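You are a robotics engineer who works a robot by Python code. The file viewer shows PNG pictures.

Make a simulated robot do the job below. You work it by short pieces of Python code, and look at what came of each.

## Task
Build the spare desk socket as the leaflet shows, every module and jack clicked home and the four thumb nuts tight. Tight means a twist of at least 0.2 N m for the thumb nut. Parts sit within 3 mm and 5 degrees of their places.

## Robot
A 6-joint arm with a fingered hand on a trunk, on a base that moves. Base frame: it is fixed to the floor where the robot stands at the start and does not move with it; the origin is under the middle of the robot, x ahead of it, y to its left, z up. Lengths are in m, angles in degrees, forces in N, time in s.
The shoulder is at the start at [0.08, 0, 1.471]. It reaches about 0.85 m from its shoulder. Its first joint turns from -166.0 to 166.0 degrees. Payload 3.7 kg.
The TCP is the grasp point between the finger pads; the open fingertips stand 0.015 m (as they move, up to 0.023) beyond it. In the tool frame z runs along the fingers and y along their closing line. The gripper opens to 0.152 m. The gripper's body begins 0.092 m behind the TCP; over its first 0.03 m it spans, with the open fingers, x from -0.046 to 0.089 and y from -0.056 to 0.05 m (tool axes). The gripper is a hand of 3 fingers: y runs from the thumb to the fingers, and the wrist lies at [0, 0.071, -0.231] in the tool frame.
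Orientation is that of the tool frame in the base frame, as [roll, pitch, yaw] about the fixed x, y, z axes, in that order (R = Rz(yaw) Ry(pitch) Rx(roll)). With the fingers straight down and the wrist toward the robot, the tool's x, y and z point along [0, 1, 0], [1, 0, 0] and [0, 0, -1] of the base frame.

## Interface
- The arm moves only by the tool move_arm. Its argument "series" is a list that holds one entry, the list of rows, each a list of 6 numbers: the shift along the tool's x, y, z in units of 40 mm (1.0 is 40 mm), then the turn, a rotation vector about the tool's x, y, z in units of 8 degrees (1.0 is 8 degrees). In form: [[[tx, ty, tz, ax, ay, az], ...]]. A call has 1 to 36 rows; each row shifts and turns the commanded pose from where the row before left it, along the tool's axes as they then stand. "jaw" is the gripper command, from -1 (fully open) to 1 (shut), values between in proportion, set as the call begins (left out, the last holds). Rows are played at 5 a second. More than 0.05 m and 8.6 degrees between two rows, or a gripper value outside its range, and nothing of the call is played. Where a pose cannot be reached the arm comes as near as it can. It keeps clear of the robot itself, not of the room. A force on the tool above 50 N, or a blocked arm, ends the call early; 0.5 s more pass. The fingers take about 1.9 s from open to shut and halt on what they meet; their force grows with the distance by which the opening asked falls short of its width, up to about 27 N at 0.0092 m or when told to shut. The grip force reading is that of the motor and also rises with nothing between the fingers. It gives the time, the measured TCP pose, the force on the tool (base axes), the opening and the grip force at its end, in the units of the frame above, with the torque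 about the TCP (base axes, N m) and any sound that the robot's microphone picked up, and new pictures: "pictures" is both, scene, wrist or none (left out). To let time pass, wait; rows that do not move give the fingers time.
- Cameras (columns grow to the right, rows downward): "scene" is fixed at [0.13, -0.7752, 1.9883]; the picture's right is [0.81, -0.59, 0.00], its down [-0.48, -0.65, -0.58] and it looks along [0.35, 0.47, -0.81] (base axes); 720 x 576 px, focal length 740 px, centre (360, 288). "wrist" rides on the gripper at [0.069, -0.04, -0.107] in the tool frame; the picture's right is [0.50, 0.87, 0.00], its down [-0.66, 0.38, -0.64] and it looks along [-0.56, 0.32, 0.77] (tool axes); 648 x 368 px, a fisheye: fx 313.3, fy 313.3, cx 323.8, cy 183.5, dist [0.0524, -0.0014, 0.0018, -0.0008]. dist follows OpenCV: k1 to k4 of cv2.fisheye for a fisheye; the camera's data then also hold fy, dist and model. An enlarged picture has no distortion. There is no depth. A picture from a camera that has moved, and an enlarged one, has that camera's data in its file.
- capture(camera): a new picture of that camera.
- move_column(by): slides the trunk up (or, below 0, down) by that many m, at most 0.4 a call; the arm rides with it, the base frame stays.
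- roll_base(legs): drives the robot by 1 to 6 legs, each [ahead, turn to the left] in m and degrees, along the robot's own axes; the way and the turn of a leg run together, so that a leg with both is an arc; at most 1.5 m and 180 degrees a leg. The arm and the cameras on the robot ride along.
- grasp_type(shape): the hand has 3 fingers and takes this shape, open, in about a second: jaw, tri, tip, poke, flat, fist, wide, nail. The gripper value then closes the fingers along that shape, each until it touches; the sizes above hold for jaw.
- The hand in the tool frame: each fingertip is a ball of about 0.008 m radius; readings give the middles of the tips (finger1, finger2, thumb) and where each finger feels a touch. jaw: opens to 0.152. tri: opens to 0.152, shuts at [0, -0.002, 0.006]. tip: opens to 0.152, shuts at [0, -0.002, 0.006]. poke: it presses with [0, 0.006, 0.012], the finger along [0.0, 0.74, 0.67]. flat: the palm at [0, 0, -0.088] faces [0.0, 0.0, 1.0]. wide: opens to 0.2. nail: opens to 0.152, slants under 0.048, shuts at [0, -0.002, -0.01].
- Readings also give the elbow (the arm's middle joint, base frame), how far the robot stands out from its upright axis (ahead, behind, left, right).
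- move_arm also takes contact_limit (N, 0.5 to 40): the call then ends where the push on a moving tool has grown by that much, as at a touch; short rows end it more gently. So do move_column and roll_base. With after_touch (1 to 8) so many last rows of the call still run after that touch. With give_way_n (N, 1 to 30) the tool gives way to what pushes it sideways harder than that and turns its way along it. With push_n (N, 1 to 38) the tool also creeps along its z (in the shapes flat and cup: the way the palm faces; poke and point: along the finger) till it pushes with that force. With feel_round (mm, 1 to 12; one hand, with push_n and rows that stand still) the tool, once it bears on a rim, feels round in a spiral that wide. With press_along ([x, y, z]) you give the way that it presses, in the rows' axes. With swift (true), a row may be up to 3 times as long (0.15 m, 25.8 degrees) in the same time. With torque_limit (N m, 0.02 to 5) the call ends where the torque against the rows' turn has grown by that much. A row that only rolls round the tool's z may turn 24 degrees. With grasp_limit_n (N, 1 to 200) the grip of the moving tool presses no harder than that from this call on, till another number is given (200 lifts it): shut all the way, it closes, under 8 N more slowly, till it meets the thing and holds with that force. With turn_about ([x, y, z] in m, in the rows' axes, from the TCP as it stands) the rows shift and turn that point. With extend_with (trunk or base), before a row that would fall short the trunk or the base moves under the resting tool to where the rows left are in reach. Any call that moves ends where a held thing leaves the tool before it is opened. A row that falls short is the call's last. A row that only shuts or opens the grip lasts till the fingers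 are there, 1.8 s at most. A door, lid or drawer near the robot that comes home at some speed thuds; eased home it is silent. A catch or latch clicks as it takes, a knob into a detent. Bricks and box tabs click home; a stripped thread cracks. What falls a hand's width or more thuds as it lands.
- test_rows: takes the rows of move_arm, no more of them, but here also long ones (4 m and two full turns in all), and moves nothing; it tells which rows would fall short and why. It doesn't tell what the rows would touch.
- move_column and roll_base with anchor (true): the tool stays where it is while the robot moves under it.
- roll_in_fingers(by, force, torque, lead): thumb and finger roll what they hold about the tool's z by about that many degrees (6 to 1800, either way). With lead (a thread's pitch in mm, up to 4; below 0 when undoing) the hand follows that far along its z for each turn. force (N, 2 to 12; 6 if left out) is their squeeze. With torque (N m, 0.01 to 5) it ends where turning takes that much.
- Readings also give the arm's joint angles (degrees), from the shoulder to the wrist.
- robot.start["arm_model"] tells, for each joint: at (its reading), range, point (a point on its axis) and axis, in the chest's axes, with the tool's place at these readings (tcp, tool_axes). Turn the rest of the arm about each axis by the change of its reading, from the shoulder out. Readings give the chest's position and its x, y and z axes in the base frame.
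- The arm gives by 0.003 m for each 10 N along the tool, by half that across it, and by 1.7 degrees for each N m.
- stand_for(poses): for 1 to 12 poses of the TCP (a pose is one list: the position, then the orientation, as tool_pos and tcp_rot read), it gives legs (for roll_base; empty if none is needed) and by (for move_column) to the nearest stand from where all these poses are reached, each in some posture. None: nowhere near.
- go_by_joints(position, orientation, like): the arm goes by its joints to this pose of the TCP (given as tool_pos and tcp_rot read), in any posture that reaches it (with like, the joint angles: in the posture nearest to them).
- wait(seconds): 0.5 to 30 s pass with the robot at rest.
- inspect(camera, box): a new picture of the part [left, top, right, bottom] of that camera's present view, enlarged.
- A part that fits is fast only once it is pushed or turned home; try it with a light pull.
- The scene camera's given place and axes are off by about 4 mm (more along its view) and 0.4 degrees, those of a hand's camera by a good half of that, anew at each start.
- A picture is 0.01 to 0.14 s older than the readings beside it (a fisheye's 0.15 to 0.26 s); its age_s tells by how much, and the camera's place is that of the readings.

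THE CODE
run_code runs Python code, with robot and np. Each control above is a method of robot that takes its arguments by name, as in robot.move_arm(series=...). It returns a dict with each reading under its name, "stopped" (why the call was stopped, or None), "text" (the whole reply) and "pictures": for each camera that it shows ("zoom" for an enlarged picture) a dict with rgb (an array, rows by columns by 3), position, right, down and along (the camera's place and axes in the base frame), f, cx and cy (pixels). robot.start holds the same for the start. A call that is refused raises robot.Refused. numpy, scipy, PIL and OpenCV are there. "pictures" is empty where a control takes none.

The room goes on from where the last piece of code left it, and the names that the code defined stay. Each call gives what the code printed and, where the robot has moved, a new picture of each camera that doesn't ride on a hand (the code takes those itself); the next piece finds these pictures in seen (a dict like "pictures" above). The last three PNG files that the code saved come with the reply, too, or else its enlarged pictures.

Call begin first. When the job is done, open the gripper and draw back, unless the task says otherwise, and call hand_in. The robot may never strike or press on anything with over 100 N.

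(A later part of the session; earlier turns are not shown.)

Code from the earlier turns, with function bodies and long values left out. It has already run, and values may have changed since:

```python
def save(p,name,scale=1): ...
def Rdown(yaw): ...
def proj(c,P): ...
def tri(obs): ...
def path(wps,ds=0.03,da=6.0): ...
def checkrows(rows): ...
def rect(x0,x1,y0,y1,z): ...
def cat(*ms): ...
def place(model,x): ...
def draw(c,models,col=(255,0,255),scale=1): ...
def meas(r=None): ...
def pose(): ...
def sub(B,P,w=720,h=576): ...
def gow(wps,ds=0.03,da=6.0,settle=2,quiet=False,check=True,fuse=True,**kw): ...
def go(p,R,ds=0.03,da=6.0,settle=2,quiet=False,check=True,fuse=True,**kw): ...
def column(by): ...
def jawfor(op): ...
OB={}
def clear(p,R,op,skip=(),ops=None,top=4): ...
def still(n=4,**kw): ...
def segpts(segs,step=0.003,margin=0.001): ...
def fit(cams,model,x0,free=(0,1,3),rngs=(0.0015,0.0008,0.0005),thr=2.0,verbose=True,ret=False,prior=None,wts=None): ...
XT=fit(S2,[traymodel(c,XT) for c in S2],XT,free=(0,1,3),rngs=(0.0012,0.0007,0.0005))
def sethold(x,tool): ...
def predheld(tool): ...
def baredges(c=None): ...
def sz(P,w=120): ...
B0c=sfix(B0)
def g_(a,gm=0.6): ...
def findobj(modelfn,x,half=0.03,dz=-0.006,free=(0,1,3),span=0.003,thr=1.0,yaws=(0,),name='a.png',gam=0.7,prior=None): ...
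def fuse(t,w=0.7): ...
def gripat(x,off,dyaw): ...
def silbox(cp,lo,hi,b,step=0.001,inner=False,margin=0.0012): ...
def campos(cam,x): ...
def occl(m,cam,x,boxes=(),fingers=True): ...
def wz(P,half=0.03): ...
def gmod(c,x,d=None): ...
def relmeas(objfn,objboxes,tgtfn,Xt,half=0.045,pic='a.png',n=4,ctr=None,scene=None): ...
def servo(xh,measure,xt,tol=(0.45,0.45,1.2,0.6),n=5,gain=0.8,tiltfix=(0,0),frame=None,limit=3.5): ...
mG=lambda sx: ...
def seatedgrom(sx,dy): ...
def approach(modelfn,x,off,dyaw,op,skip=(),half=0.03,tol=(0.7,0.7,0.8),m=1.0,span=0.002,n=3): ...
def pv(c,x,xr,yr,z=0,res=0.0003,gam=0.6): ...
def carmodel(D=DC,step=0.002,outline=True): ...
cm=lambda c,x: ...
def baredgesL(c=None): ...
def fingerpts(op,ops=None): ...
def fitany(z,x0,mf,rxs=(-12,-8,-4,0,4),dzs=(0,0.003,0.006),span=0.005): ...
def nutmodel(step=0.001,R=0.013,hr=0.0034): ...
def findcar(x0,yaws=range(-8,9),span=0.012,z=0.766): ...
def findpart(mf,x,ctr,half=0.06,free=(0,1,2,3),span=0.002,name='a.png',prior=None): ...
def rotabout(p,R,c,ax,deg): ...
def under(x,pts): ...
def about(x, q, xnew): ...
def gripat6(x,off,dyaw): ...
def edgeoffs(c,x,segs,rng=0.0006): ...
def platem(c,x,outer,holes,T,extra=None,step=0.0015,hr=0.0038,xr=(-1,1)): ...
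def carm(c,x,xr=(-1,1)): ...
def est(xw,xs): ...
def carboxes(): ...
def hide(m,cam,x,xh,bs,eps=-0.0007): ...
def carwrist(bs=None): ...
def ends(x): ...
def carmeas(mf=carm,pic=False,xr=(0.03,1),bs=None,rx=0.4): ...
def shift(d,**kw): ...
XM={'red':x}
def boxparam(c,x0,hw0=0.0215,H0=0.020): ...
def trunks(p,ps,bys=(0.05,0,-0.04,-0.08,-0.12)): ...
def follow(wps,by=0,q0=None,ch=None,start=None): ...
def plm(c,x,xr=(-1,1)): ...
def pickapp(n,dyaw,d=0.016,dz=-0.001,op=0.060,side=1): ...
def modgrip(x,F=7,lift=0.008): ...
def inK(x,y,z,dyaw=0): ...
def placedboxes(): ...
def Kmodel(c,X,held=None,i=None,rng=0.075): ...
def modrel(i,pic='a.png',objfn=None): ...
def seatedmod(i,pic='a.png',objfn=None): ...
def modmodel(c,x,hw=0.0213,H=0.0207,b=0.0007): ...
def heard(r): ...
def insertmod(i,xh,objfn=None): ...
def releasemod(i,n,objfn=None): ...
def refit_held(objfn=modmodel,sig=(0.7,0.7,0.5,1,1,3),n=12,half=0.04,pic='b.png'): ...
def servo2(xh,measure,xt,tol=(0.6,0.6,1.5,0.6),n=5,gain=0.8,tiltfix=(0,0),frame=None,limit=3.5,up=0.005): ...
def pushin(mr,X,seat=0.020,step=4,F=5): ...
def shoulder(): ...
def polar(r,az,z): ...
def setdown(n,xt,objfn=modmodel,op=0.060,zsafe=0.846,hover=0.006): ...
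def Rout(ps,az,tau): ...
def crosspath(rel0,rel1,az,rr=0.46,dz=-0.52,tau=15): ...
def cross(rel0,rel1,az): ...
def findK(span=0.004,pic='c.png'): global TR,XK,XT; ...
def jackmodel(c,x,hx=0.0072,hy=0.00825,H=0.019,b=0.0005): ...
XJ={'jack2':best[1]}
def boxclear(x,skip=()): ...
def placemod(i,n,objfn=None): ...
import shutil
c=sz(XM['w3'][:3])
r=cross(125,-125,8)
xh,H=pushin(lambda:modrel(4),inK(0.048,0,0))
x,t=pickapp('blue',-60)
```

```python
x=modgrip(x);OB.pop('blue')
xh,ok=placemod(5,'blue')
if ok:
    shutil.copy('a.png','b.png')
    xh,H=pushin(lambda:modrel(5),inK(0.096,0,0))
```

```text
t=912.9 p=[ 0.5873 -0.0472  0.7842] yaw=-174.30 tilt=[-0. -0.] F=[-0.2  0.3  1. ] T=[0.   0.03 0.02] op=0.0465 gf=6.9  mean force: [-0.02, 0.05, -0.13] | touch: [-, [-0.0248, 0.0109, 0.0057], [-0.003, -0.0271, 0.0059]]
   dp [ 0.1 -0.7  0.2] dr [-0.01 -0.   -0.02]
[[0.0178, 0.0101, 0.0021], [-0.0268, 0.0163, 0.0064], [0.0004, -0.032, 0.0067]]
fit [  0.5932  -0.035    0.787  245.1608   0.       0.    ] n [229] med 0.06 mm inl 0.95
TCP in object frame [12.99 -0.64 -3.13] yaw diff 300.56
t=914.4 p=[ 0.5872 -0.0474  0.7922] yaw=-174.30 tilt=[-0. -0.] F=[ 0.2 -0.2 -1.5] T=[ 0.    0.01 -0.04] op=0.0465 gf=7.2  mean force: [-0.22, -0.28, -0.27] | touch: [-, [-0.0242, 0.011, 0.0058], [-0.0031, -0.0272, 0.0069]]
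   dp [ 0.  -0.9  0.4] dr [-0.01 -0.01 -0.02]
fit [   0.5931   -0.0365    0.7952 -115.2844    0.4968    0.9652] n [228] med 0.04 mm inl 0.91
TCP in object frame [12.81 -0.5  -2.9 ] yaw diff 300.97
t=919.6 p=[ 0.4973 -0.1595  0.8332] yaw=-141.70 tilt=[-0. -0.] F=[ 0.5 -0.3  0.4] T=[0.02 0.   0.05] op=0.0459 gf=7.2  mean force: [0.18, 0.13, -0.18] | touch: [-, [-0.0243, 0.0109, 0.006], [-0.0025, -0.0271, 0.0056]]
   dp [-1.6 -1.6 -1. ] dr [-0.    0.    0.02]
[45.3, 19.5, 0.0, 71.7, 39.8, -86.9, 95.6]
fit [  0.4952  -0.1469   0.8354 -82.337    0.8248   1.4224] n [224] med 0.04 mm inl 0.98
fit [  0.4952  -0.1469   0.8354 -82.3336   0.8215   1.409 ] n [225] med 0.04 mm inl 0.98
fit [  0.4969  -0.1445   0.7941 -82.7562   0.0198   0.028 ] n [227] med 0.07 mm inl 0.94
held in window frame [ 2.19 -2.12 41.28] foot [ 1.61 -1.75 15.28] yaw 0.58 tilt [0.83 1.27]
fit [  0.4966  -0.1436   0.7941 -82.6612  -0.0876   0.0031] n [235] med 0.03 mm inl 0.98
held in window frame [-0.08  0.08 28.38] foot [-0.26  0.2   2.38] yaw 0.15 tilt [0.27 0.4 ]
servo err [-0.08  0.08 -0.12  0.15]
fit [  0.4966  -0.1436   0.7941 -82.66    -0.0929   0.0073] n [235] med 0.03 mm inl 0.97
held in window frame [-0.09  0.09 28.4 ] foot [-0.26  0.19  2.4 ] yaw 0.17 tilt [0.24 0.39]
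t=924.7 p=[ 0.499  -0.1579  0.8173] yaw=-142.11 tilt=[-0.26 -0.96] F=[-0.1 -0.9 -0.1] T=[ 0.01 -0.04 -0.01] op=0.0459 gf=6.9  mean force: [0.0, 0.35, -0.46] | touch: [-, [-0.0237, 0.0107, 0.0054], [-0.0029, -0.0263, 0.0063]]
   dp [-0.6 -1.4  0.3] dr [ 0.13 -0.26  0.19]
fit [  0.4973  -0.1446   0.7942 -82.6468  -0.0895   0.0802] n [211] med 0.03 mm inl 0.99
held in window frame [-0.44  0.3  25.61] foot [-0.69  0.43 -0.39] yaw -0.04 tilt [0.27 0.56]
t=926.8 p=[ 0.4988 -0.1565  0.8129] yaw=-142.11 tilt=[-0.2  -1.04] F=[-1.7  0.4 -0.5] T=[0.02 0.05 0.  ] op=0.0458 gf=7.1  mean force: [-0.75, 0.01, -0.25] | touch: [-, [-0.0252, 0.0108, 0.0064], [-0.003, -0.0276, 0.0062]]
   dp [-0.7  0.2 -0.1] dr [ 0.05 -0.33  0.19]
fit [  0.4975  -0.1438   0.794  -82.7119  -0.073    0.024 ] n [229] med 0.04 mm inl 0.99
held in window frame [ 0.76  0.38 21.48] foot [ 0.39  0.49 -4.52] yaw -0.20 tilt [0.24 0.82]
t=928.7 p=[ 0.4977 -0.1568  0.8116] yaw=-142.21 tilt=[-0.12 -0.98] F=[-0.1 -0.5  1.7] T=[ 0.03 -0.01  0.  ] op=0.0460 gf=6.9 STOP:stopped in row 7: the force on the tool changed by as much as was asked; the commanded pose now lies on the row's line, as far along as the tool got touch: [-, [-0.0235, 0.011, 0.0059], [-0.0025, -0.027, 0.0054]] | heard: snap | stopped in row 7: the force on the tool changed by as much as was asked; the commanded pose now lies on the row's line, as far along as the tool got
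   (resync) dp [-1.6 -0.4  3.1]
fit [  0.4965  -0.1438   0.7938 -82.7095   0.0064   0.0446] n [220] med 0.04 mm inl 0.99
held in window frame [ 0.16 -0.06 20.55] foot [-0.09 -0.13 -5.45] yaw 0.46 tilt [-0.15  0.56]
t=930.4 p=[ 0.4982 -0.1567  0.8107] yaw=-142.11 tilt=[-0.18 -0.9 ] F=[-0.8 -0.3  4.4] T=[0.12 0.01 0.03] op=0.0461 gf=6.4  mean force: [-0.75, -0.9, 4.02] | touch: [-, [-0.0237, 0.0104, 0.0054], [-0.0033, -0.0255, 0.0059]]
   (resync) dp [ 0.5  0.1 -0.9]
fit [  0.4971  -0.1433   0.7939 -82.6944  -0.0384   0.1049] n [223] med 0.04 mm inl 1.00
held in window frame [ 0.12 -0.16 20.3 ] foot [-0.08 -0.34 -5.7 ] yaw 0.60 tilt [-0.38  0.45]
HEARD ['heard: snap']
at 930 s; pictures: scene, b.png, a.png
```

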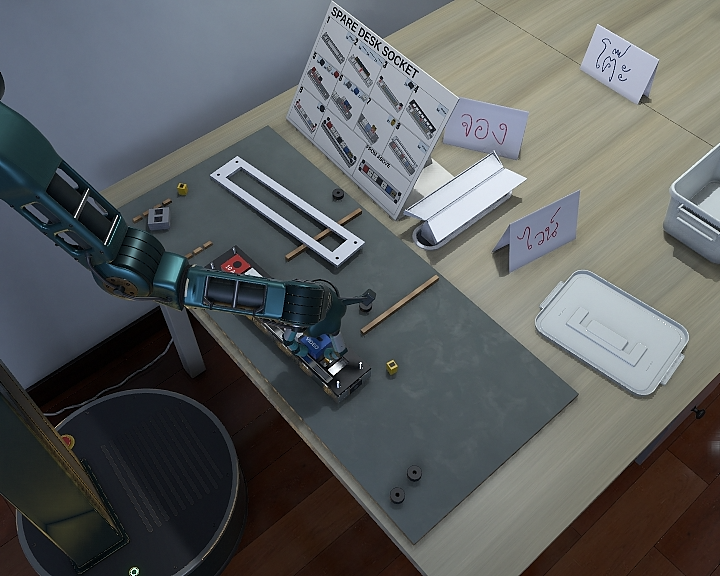

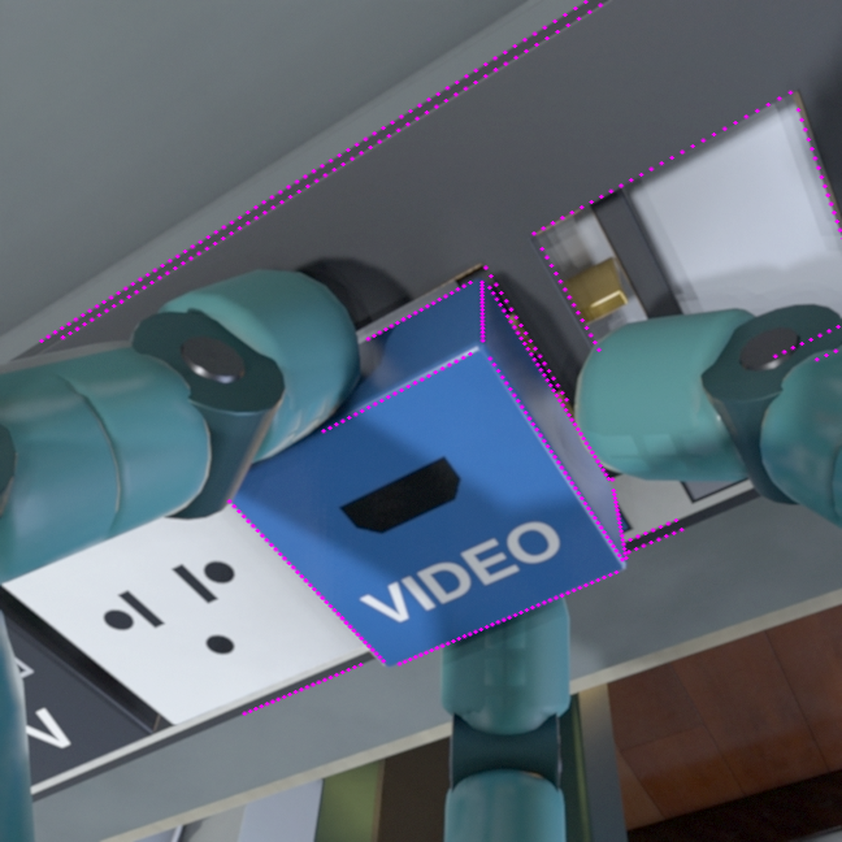

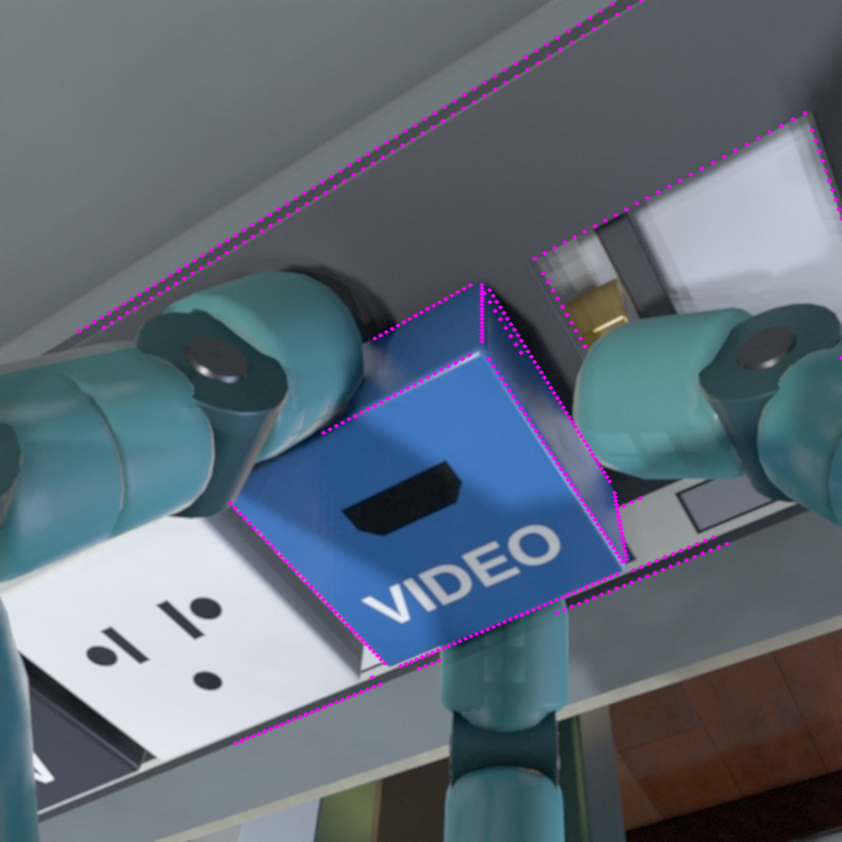

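```python
releasemod(5,'blue');shutil.copy('a.png','c.png')
go([0.50,0.1,0.86],Rdown(-125),quiet=True,settle=0)
x,t=pickapp('grey',180,dz=0.001)
z=wz(x[:3],0.035);save(np.hstack([pv(z,x,(-0.026,0.026),(-0.026,0.026),res=0.0001,gam=0.8),pv(sub(B0c,x[:3]),XM['grey'],(-0.026,0.026),(-0.026,0.026),res=0.0001,gam=0.8)]),'b.png')
```

```text
t=934.9 p=[ 0.4993 -0.1566  0.8344] yaw=-142.11 tilt=[-0.2  -1.04] F=[-1.  -0.6 -0.4] T=[ 0.   -0.03 -0.01] op=0.0580 gf=0.0  mean force: [-0.07, -0.26, -0.27]
   dp [ 1.1  0.1 -2.3] dr [-0.14  0.02 -0.  ]
fit [  0.4975  -0.1441   0.7936 -82.6348  -0.0194   0.1674] n [307] med 0.06 mm inl 0.99
seated [-0.01 -0.12 19.7 ] 0.43
fit [ 0.4128  0.3299  0.7884 60.4116  0.      0.    ] n [241] med 0.06 mm inl 0.95
TCP in object frame [14.23 -0.93 27.02] yaw diff 179.37
clear [(5.8, 'comb1', 'th'), (36.8, 'jack2', 'th'), (91.9, 'comb2', 'f1')]
fit [ 0.4137  0.3297  0.7884 60.6628  0.      0.    ] n [229] med 0.12 mm inl 0.78
TCP in object frame [13.89  1.39 17.37] yaw diff 179.46
t=944.1 p=[0.4212 0.3428 0.7897] yaw=-119.20 tilt=[ 0.17 -0.1 ] F=[ 0.2 -0.4  0.1] T=[0.02 0.01 0.01] op=0.0597 gf=0.0  mean force: [-0.27, -0.08, -0.06]
   dp [ 1.1 -0.2  0.3] dr [-0.1  -0.17  0.14]
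fit [ 0.4139  0.3305  0.7884 60.6577  0.      0.    ] n [243] med 0.10 mm inl 0.79
TCP in object frame [14.5   0.69  1.32] yaw diff 180.10
grip err [-0.23 -0.3   0.32]
at 944 s; pictures: scene, c.png, a.png, b.png
```

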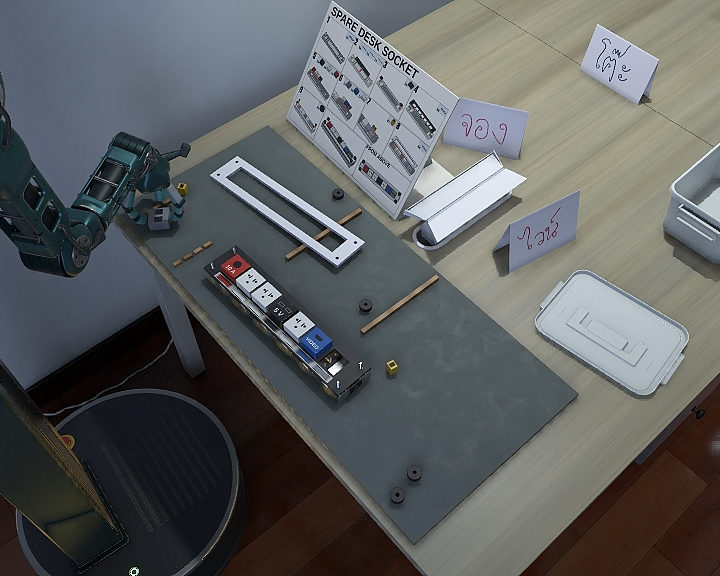

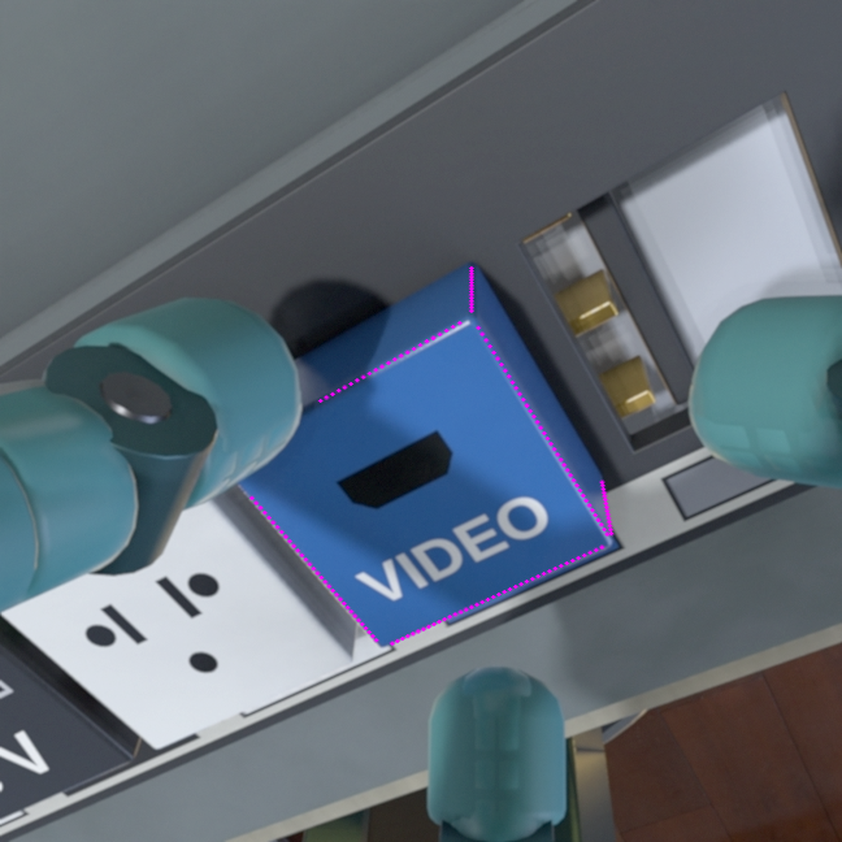

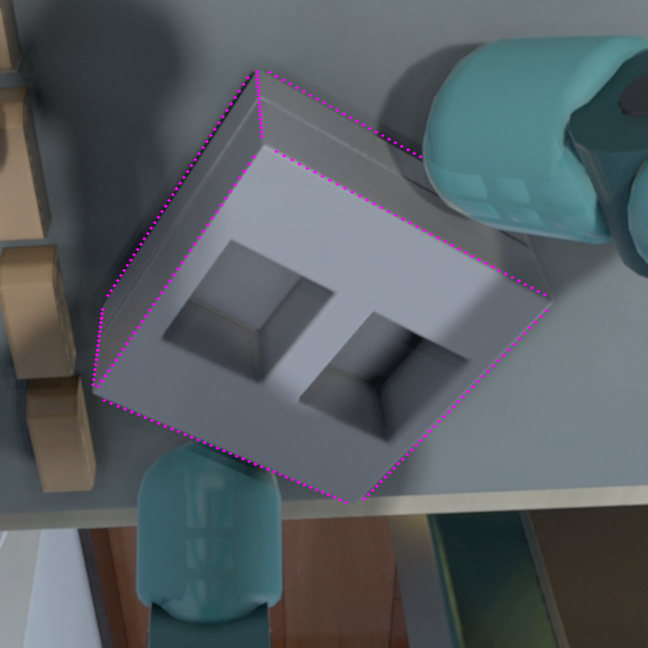

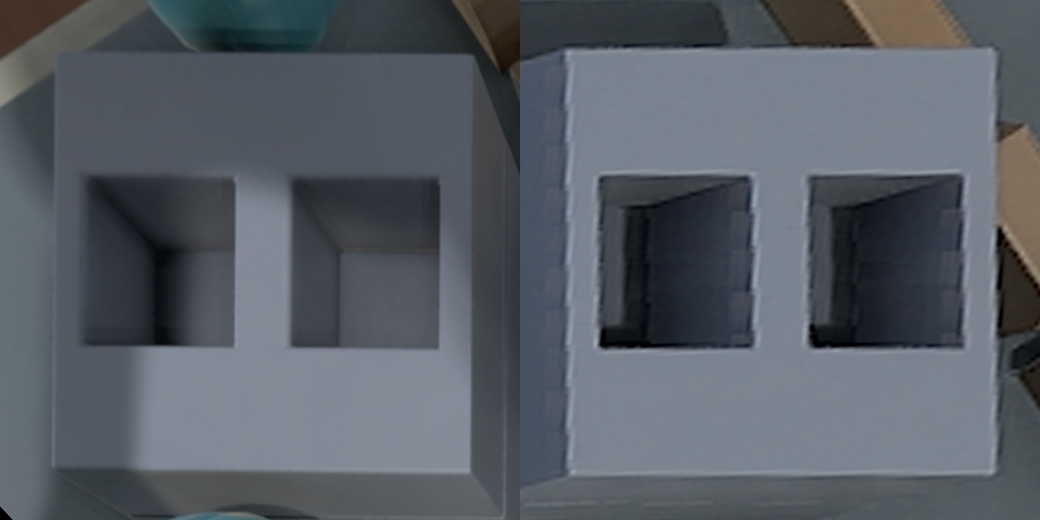

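```python
def greymodel(c,x,hw=0.0213):
    cp=campos(c,x);m=silbox(cp,(-hw,-hw,-0.020),(hw,hw,0),0.0001,step=0.001,inner=True,margin=0.002)
    m=cat(m,segpts(rect(-0.0181,-0.0029,-0.0086,0.0086,0)+rect(0.0029,0.0181,-0.0086,0.0086,0),0.001))
    return occl(m,c,x)
xx=x.copy();ry=(xx[:3]-z['position']);xx[:3]+=ry*(0.786-xx[2])/ry[2]
x,t=findobj(greymodel,xx,half=0.04,dz=-0.01,span=0.001,free=(0,1,2,3),name='b.png');fuse(t,1.0)
g,Rg=gripat(x,[0.016,0,0.0005],180);print(clear(g,Rg,0.06,skip=('grey',)));r=go(g,Rg,ds=0.002,settle=3,contact_limit=3,fuse=False)
x,t=findobj(greymodel,x,half=0.04,dz=-0.01,span=0.001,free=(0,1,2,3),name=None)
```

```text
fit [ 0.4125  0.3304  0.7863 60.3059  0.      0.    ] n [373] med 0.05 mm inl 0.99
TCP in object frame [15.28 -0.38  3.43] yaw diff 180.45
[(3.4, 'comb1', 'th'), (36.2, 'jack2', 'th'), (91.1, 'comb2', 'f1'), (118.4, 'plate', 'th')]
t=945.3 p=[0.4188 0.3439 0.7878] yaw=-119.80 tilt=[ 0.17 -0.1 ] F=[ 0.1  0.8 -0.8] T=[ 0.01 -0.03  0.01] op=0.0597 gf=0.0  mean force: [0.23, -0.05, -0.09]
   dp [-0.1  0.2  1. ] dr [-0.1  -0.17 -0.11]
fit [ 0.4114  0.3302  0.7861 60.3021  0.      0.    ] n [371] med 0.06 mm inl 1.00
TCP in object frame [15.25  0.31  0.54] yaw diff 179.93
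at 945 s; pictures: scene, b.png
```

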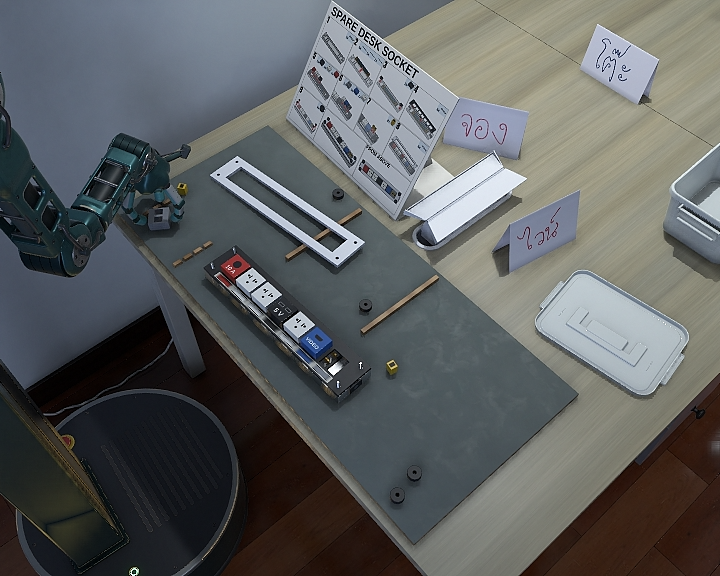

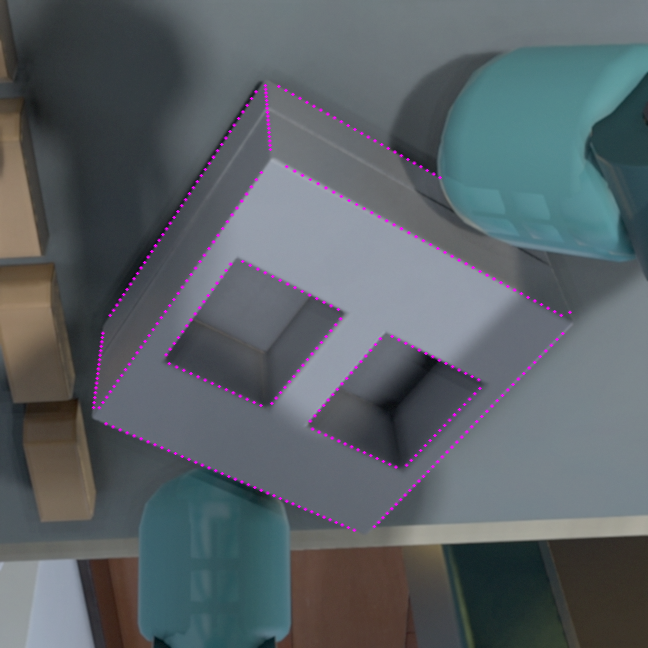

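```python
e,c=baredges();print(e);save(pv(c,XT,(0.10,0.17),(-0.035,0.035),z=0.012,res=0.0001,gam=0.8),'c.png')
def modgrip(x,F=7,lift=0.008,mf=None,op=0.036,half=0.04):
    mf=mf or modmodel
    r=still(7,jaw=jawfor(op),grasp_limit_n=F);print(r['fingertips'])
    x,t=findobj(mf,x,half=half,dz=-0.01,span=0.003,free=(0,1,2,3),name=None);sethold(x,t);fuse(t,1.0)
    p,R=pose();r=go(p+[0,0,lift],R,ds=0.002,settle=3,fuse=False)
    x,t=findobj(mf,predheld(meas()),half=half,dz=-0.01,span=0.001,free=(0,1,2,3,4,5),prior=(1,1,1,1,2,2));sethold(x,t)
    return x
x=modgrip(x,mf=greymodel);OB.pop('grey')
r=shift([0,0,55],ds=0.008,settle=0)
r=cross(-140,115,8);assert not r['stopped']
xh,ok=placemod(6,'grey',greymodel)
```

```text
[np.float64(-0.7), np.float64(0.2), None]
t=951.7 p=[0.4188 0.3439 0.7877] yaw=-119.80 tilt=[ 0.17 -0.1 ] F=[ 0.3 -0.3 -0.4] T=[-0.02  0.01 -0.01] op=0.0463 gf=7.1  mean force: [0.0, 0.01, -0.25] | touch: [[0.0213, 0.0162, 0.0066], [-0.0216, 0.0161, 0.0061], -]
   dp [-0.1  0.2  0.9] dr [-0.1  -0.17 -0.11]
[[0.0284, 0.0161, 0.0062], [-0.0266, 0.0166, 0.0054], [0.0005, -0.0259, 0.0043]]
fit [ 0.4122  0.3313  0.7868 60.1237  0.      0.    ] n [347] med 0.07 mm inl 0.99
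TCP in object frame [13.92  0.6  -0.23] yaw diff 180.11
t=953.5 p=[0.4178 0.3428 0.7959] yaw=-119.80 tilt=[ 0.17 -0.1 ] F=[-0.2 -0.3 -0.2] T=[ 0.01 -0.02  0.02] op=0.0463 gf=7.5  mean force: [0.02, 0.38, -0.1] | touch: [[0.0213, 0.0158, 0.0058], [-0.0211, 0.0157, 0.0054], -]
   dp [-0.8 -0.8  1.4] dr [-0.03 -0.06 -0.03]
fit [ 0.4117  0.3299  0.7952 59.8959  0.4401 -0.4581] n [344] med 0.04 mm inl 0.99
TCP in object frame [14.01  0.64 -0.22] yaw diff 180.30
t=963.7 p=[0.6412 0.1561 0.8552] yaw=-13.38 tilt=[14.76  2.31] F=[-1.1  0.4 -0.3] T=[-0.02  0.02 -0.01] op=0.0463 gf=7.2  touch: [[0.0227, 0.0166, 0.0057], [-0.0216, 0.0164, 0.0058], -]
   dp [ 1.2 -0.3 -0. ] dr [ 0.16 -0.09  0.34]
t=969.0 p=[0.6408 0.1564 0.8555] yaw=123.30 tilt=[-0.25  0.2 ] F=[ 0.   0.  -0.9] T=[-0.04 -0.02  0.  ] op=0.0463 gf=6.9  touch: [[0.0218, 0.0163, 0.0061], [-0.0213, 0.0162, 0.0067], -]
   dp [ 0.8 -0.   0.3] dr [0.2  0.25 0.3 ]
t=976.5 p=[ 0.5057 -0.207   0.8366] yaw=97.40 tilt=[-0.27 -0.24] F=[ 0.1 -0.1 -0.7] T=[ 0.01 -0.03  0.  ] op=0.0463 gf=7.0  mean force: [-0.09, -0.19, -0.45] | touch: [[0.0222, 0.0167, 0.0064], [-0.0209, 0.016, 0.0063], -]
   dp [-0.6 -0.4 -0.6] dr [-0.24  0.27 -0.21]
[32.9, 19.7, 0.0, 72.1, -32.5, -67.0, -124.3]
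fit [  0.5041  -0.1933   0.8369 -82.59    -0.5199  -0.1139] n [327] med 0.05 mm inl 0.95
fit [  0.5041  -0.1933   0.8369 -82.5989  -0.5139  -0.1286] n [328] med 0.05 mm inl 0.95
fit [  0.5025  -0.1938   0.7946 -82.574   -0.0622   0.0772] n [237] med 0.08 mm inl 0.89
held in window frame [-0.27  1.56 42.36] foot [-0.19  1.38 16.36] yaw -0.05 tilt [-0.41 -0.18]
fit [  0.5022  -0.1935   0.7949 -82.5019   0.0344  -0.1831] n [209] med 0.06 mm inl 0.94
held in window frame [-0.44  1.26 28.93] foot [-0.51  1.46  2.93] yaw -0.04 tilt [0.44 0.15]
fit [  0.5037  -0.1934   0.7952 -82.6596   0.1985  -0.244 ] n [219] med 0.05 mm inl 0.96
held in window frame [-0.19 -0.22 28.46] foot [-0.27 -0.17  2.46] yaw 0.06 tilt [0.11 0.18]
servo err [-0.19 -0.22 -0.04  0.06]
at 987 s; pictures: scene, c.png, a.png
```

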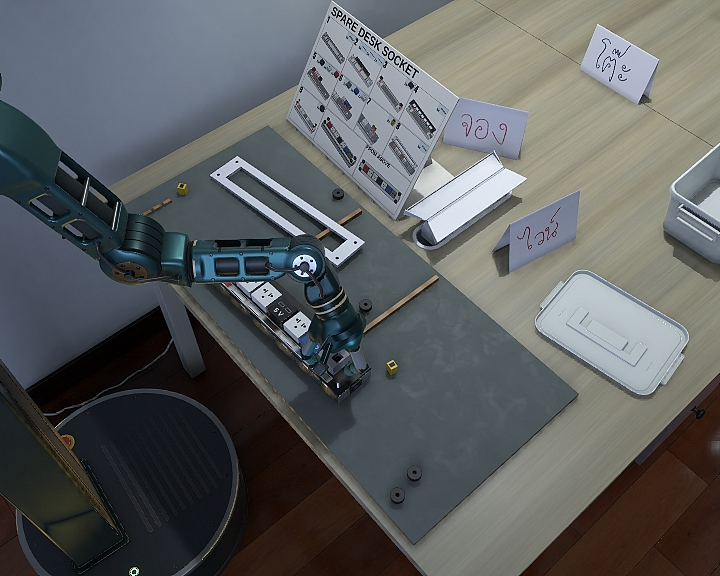

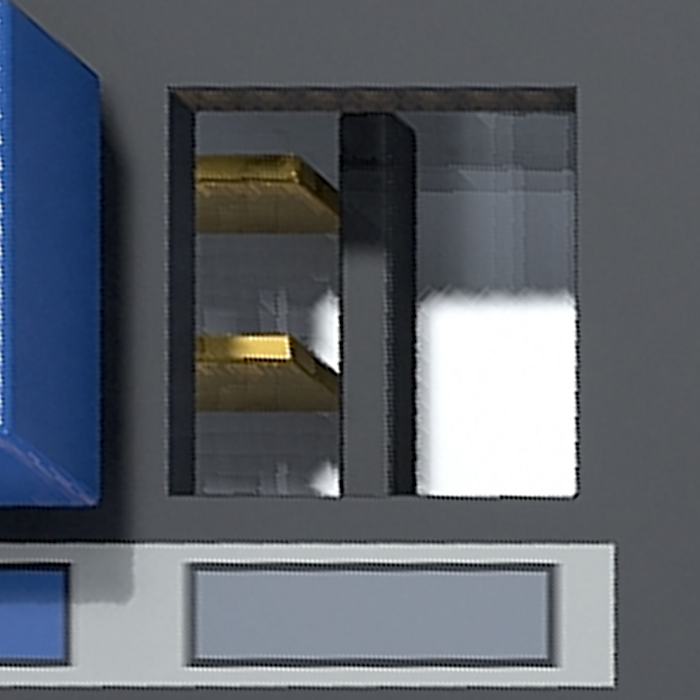

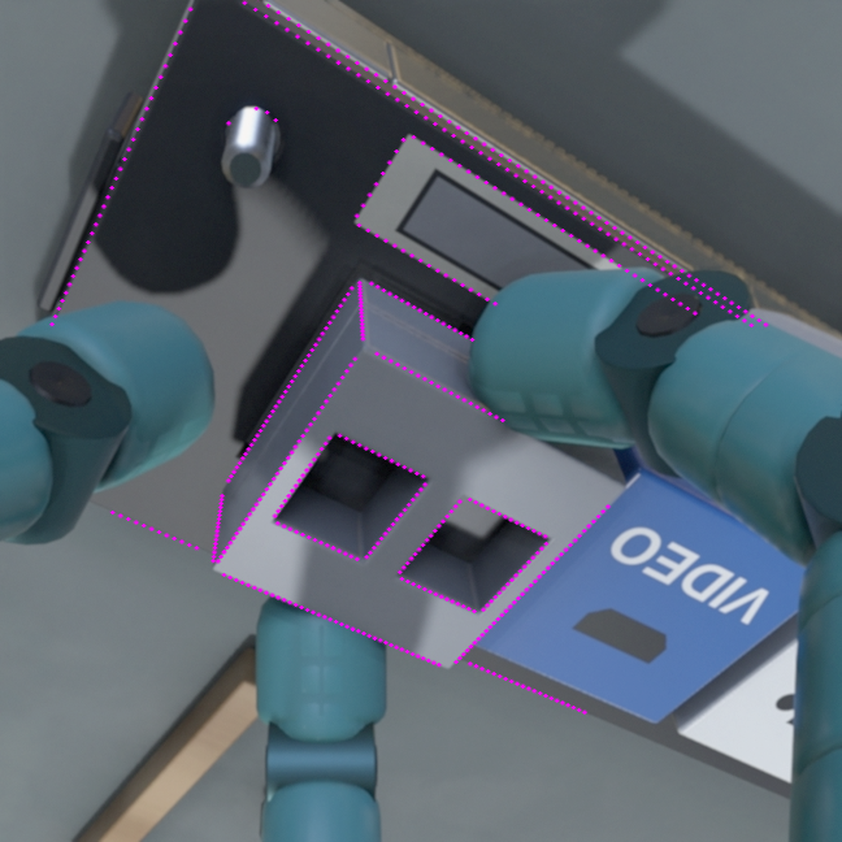

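```python
xh,H=pushin(lambda:modrel(6,objfn=greymodel),inK(0.144,0,0))
assert H
releasemod(6,'grey',greymodel)
s=shoulder()
for n in XJ:
    q=XJ[n];print(n,np.round(q[:4],4),'r %.3f az %.1f'%(np.hypot(*(q[:3]-s)[:2]),np.degrees(np.arctan2(*(q[:3]-s)[1::-1]))))
q=inK(0.144,0,0)[:3];print('r %.3f az %.1f'%(np.hypot(*(q-s)[:2]),np.degrees(np.arctan2(*(q-s)[1::-1]))))
z=wz(XJ['jack1'][:3]-[0,0,0.011],0.02);save(g_(z['rgb'],0.8),'b.png')
```

```text
fit [  0.5037  -0.1934   0.7951 -82.6627   0.1952  -0.2338] n [218] med 0.08 mm inl 0.96
held in window frame [-0.26 -0.38 28.42] foot [-0.34 -0.27  2.42] yaw -0.04 tilt [0.25 0.17]
t=992.1 p=[ 0.5054 -0.2066  0.8186] yaw=97.50 tilt=[ 0.41 -0.05] F=[-1.  -0.2 -0.7] T=[ 0.   -0.02 -0.01] op=0.0463 gf=6.9  mean force: [0.09, 0.22, -0.44] | touch: [[0.0218, 0.0158, 0.0062], [-0.0209, 0.0161, 0.0055], -]
   dp [1.8 1.3 0. ] dr [-0.09 -0.27  0.01]
fit [  0.5028  -0.1935   0.7952 -82.7223   0.1863  -0.2204] n [214] med 0.04 mm inl 0.97
held in window frame [ 0.13 -0.03 24.41] foot [ 0.03  0.01 -1.59] yaw 0.08 tilt [0.09 0.21]
t=996.5 p=[ 0.5042 -0.2071  0.8134] yaw=97.50 tilt=[0.4  0.05] F=[-0.8  1.2  1.9] T=[ 0.    0.   -0.03] op=0.0464 gf=6.7 STOP:stopped in row 13: the force on the tool changed by as much as was asked; the commanded pose now lies on the row's line, as far along as the tool got mean force: [0.55, 1.94, 6.51] | touch: [[0.0215, 0.0163, 0.005], [-0.0225, 0.0157, 0.0063], -] | heard: snap | stopped in row 13: the force on the tool changed by as much as was asked; the commanded pose now lies on the row's line, as far along as the tool got
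   (resync) dp [0.6 0.7 2.2]
fit [  0.5024  -0.1937   0.7945 -82.5854   0.069   -0.1336] n [199] med 0.04 mm inl 0.98
held in window frame [ 0.06 -0.06 20.04] foot [-0.11 -0.05 -5.96] yaw 0.13 tilt [0.03 0.36]
t=999.2 p=[ 0.5045 -0.2067  0.8139] yaw=97.50 tilt=[0.4  0.05] F=[-0.4  0.4  4.9] T=[0.08 0.01 0.01] op=0.0465 gf=7.2  mean force: [-0.51, 0.82, 3.78] | touch: [[0.0217, 0.0162, 0.0058], [-0.0216, 0.016, 0.006], -]
   (resync) dp [0.3 0.4 0.5]
fit [  0.5031  -0.1933   0.7951 -82.6345   0.0462  -0.2076] n [228] med 0.05 mm inl 0.98
held in window frame [-0.04 -0.08 20.1 ] foot [-0.23 -0.12 -5.9 ] yaw 0.20 tilt [-0.08  0.43]
HEARD ['heard: snap']
t=1004.4 p=[ 0.5043 -0.2076  0.8362] yaw=97.50 tilt=[ 0.41 -0.05] F=[ 0.   0.5 -0.4] T=[-0.01 -0.01 -0.03] op=0.0576 gf=0.0  mean force: [0.45, 0.09, 0.04]
   dp [-0.2 -0.9 -3.7] dr [-0.1  -0.01 -0.  ]
fit [  0.5026  -0.1933   0.7935 -82.5595  -0.0413  -0.1559] n [190] med 0.03 mm inl 0.98
seated [ 0.15 -0.29 20.14] 0.09
jack2 [ 0.4957  0.3788  0.782  42.4919] r 0.448 az 40.4
jack1 [ 0.5909 -0.2556  0.782  -7.0922] r 0.556 az -38.3
r 0.449 az -38.9
at 1004 s; pictures: scene, a.png, b.png
```

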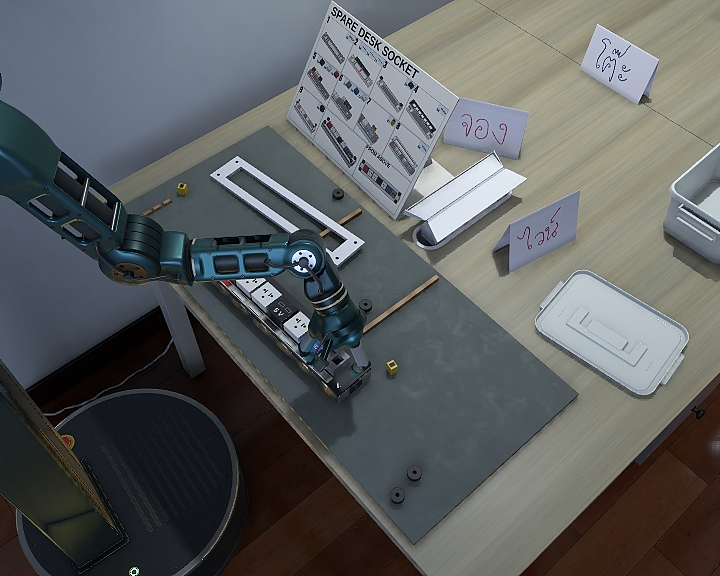

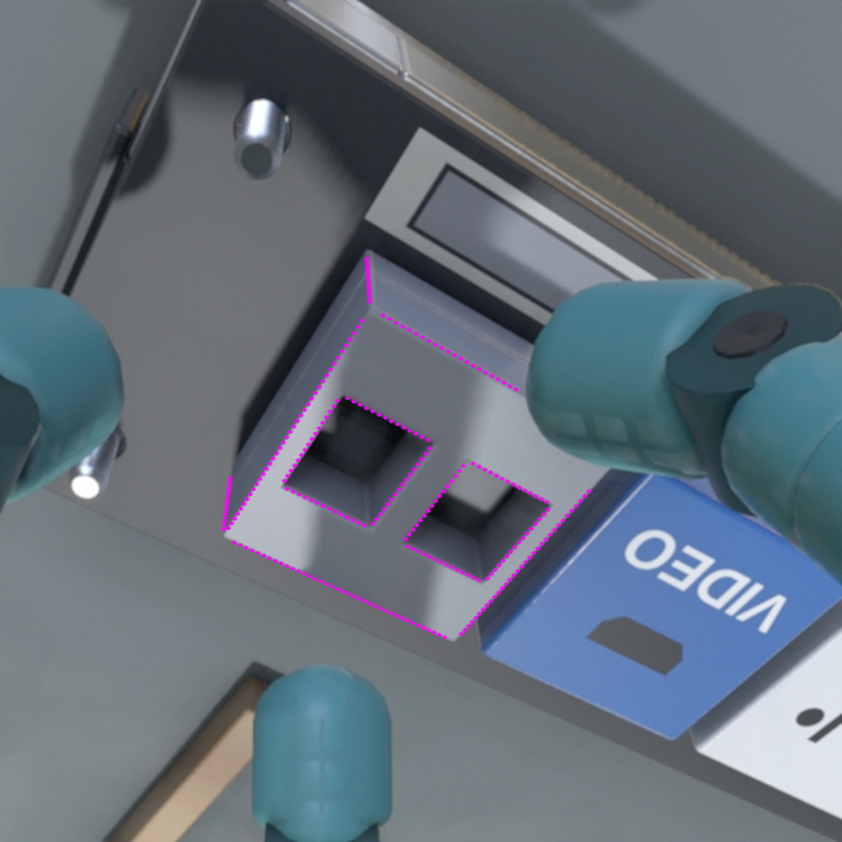

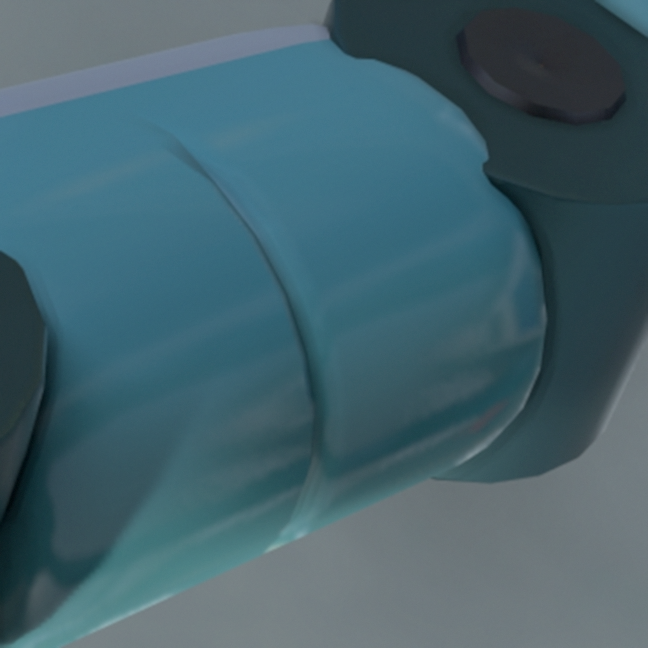

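```python
XJ['jack1'][3]=172.9
go([0.54,-0.22,0.925],Rdown(112),quiet=True,settle=0);column(-0.07);print(shoulder())
x=XJ['jack1'];g,Rg=gripat(x,[0.0065,0,0.002],-60);print(clear(g,Rg,0.03,skip=('jack1',)))
r=go(g+[0,0,0.06],Rg,jaw=jawfor(0.030),quiet=True,settle=0);r=go(g+[0,0,0.02],Rg,ds=0.01,settle=3)
x,t=findobj(jackmodel,x,half=0.02,dz=-0.01,span=0.004,free=(0,1,2,3),name=None)
z=wz(x[:3]-[0,0,0.01],0.02);s0=sub(B0c,x[:3],200,200)
def jparam(c,x0):
    m=jackmodel(c,x0)
    return lambda x:(m[0]*[x[6]/0.0072,x[7]/0.00825,x[8]/0.019],m[1])
xx=np.r_[x,0.0072,0.00825,0.019]
xa=fit([z],[jparam(z,x)],xx,free=(0,1,3,6,7,8),thr=1.0,rngs=(0.0008,0.0005,0.0003))
save(np.hstack([draw(z,place(jparam(z,x)(xa),xa[:6])),z['rgb']]),'a.png')
save(pv(z,xa[:6],(-0.012,0.012),(-0.012,0.012),res=0.00005,gam=1),'b.png')
```

```text
t=1007.0 p=[ 0.5408 -0.2206  0.8532] yaw=112.10 tilt=[ 0.26 -0.11] F=[ 0.1 -0.6 -0.1] T=[-0.02 -0.01 -0.01] op=0.0576 gf=0.1  
[0.1545 0.0875 1.3335]
[(-3.8, 'tray', 'f1'), (25.7, 'grey', 'f1'), (60.5, 'rail2', 'f2'), (73.1, 'blue', 'f1')]
t=1009.6 p=[ 0.5814 -0.2535  0.8032] yaw=113.10 tilt=[-0.12 -0.49] F=[0.2 0.1 0.4] T=[ 0.02  0.   -0.02] op=0.0293 gf=0.1  mean force: [0.02, 0.0, 0.14]
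   dp [-3.5 -0.3 -0.8] dr [-0.49  0.12  0.2 ]
fit [  0.5886  -0.2584   0.7866 172.8029   0.       0.    ] n [149] med 0.07 mm inl 0.99
TCP in object frame [ 6.66 -3.88 16.37] yaw diff 300.34
fit [  0.5886  -0.2583   0.7866 173.8995   0.       0.       0.0072   0.0082   0.0195] n [142] med 0.02 mm inl 0.97
at 1010 s; pictures: scene, a.png, b.png
```

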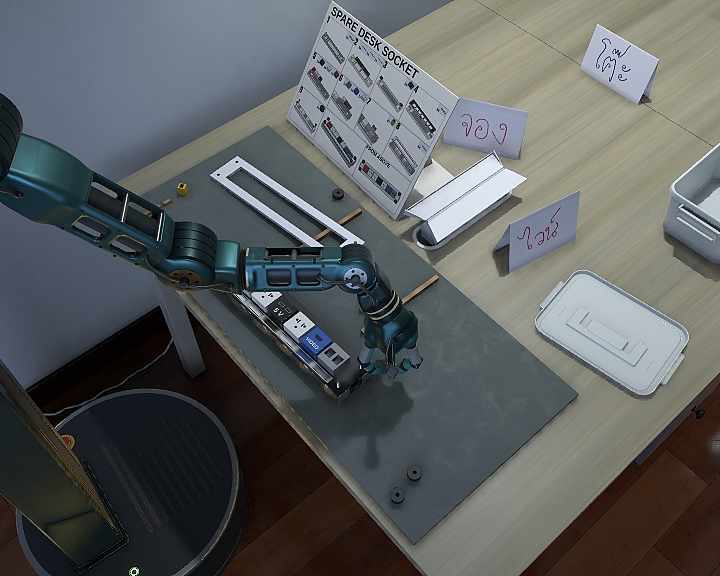

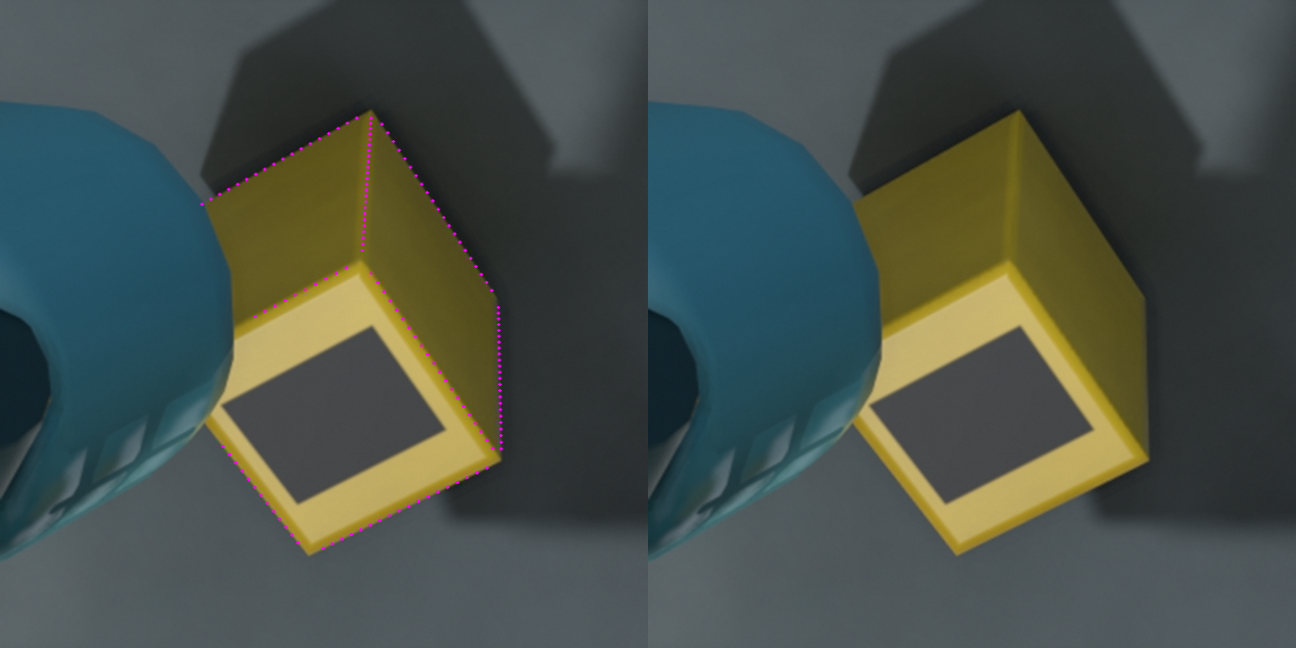

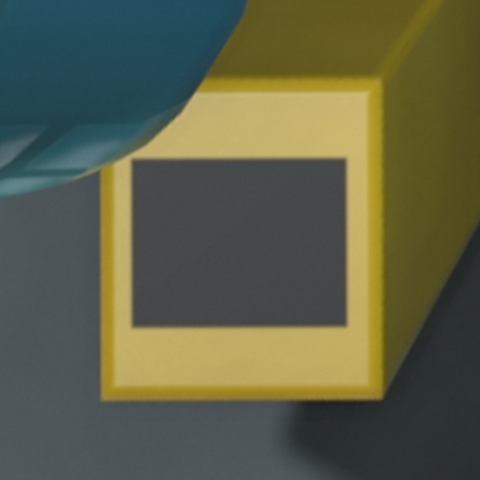

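```python
def jackmodel(c,x,hx=0.0072,hy=0.00825,H=0.0195,b=0.0002):
    cp=campos(c,x);m=silbox(cp,(-hx,-hy,-H),(hx,hy,0),b,step=0.0007,inner=False,margin=0.0012)
    m=cat(m,segpts(rect(-0.0055,0.0055,-0.0043,0.0043,0.0001),0.0007))
    return occl(m,c,x)
for z0 in (0.782,0.784):
    xx=xa[:6].copy();ry=(xx[:3]-z['position']);xx[:3]+=ry*(z0-xx[2])/ry[2]
    xb=fit([z],jackmodel(z,xx),xx,free=(0,1,2,3),thr=1.0,rngs=(0.0005,0.0003))
r=shift([0,0,55],ds=0.01,settle=0)
XJ['jack1'][3]=-6.5
g,Rg=gripat(XJ['jack1'],[0.0065,0,0.002],180);print(clear(g,Rg,0.03,skip=('jack1',)))
for rr in (0.53,0.54,0.55,0.56,0.57):
    w=crosspath(130,-130,-20,rr,-0.47);print(rr,round(checkrows(path(w,0.02,6))[0],1),end=' | ')
```

```text
fit [  0.5893  -0.2576   0.785  173.8509   0.       0.    ] n [138] med 0.04 mm inl 1.00
fit [  0.5893  -0.2576   0.785  173.8501   0.       0.    ] n [138] med 0.04 mm inl 1.00
[(22.3, 'tray', 'f2'), (37.2, 'grey', 'f2'), (56.5, 'blue', 'f2'), (57.0, 'rail2', 'f2')]
0.53 12.1 | 0.54 0.0 | 0.55 0.0 | 0.56 15.5 | 0.57 39.5 |
at 1011 s; pictures: scene
```

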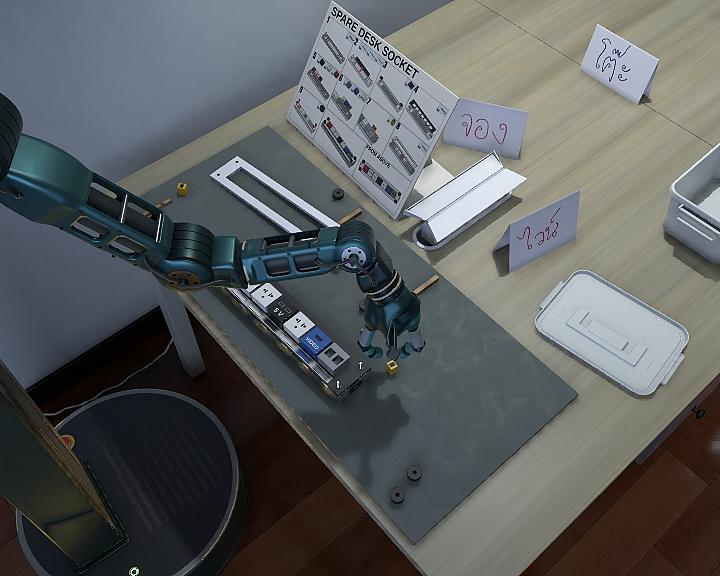

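```python
z1=z
def cross2(rel0,rel1,az): return gow(crosspath(rel0,rel1,az,0.545,-0.47),ds=0.02,da=6,settle=1,quiet=True)
r=cross2(140,-140,-25);assert not r['stopped']
x=XJ['jack1'].copy();x[2]=0.784;g,Rg=gripat(x,[0.0065,0,0.002],180)
r=go(g+[0,0,0.06],Rg,quiet=True,settle=0);r=go(g+[0,0,0.02],Rg,ds=0.01,settle=3)
x,t=findobj(jackmodel,x,half=0.02,dz=-0.01,span=0.005,free=(0,1,2,3),name=None)
z2=wz(x[:3]-[0,0,0.01],0.02)
print('two wrist views',np.round(tri([z1,z2],[proj(z1,xb[:3]),proj(z2,x[:3])]) if False else 0,4))
def meet(cs,Ps):
    A=np.zeros((3,3));b=np.zeros(3)
    for c,P in zip(cs,Ps):
        d=P-c['position'];d/=np.linalg.norm(d);M=np.eye(3)-np.outer(d,d);A+=M;b+=M@c['position']
    return np.linalg.solve(A,b)
print(meet([z1,z2],[xb[:3],x[:3]]),meet([B0c,z2],[XJ['jack1'][:3],x[:3]]))
save(draw(z2,place(jackmodel(z2,x),x)),'a.png')
```

```text
t=1026.7 p=[ 0.5968 -0.2538  0.8054] yaw=173.60 tilt=[-0.02 -0.2 ] F=[-0.4 -0.4  0.5] T=[ 0.03  0.   -0.03] op=0.0293 gf=0.1  mean force: [0.13, 0.17, 0.0]
   dp [ 0.6  1.4 -0.6] dr [-0.2   0.02  0.1 ]
fit [ 0.591  -0.2557  0.7844 -5.6727  0.      0.    ] n [147] med 0.04 mm inl 0.99
TCP in object frame [ 5.19  2.99 20.95] yaw diff 179.23
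two wrist views 0
[ 0.5906 -0.2556  0.7827] [ 0.5906 -0.2555  0.7831]
at 1027 s; pictures: scene, a.png
```

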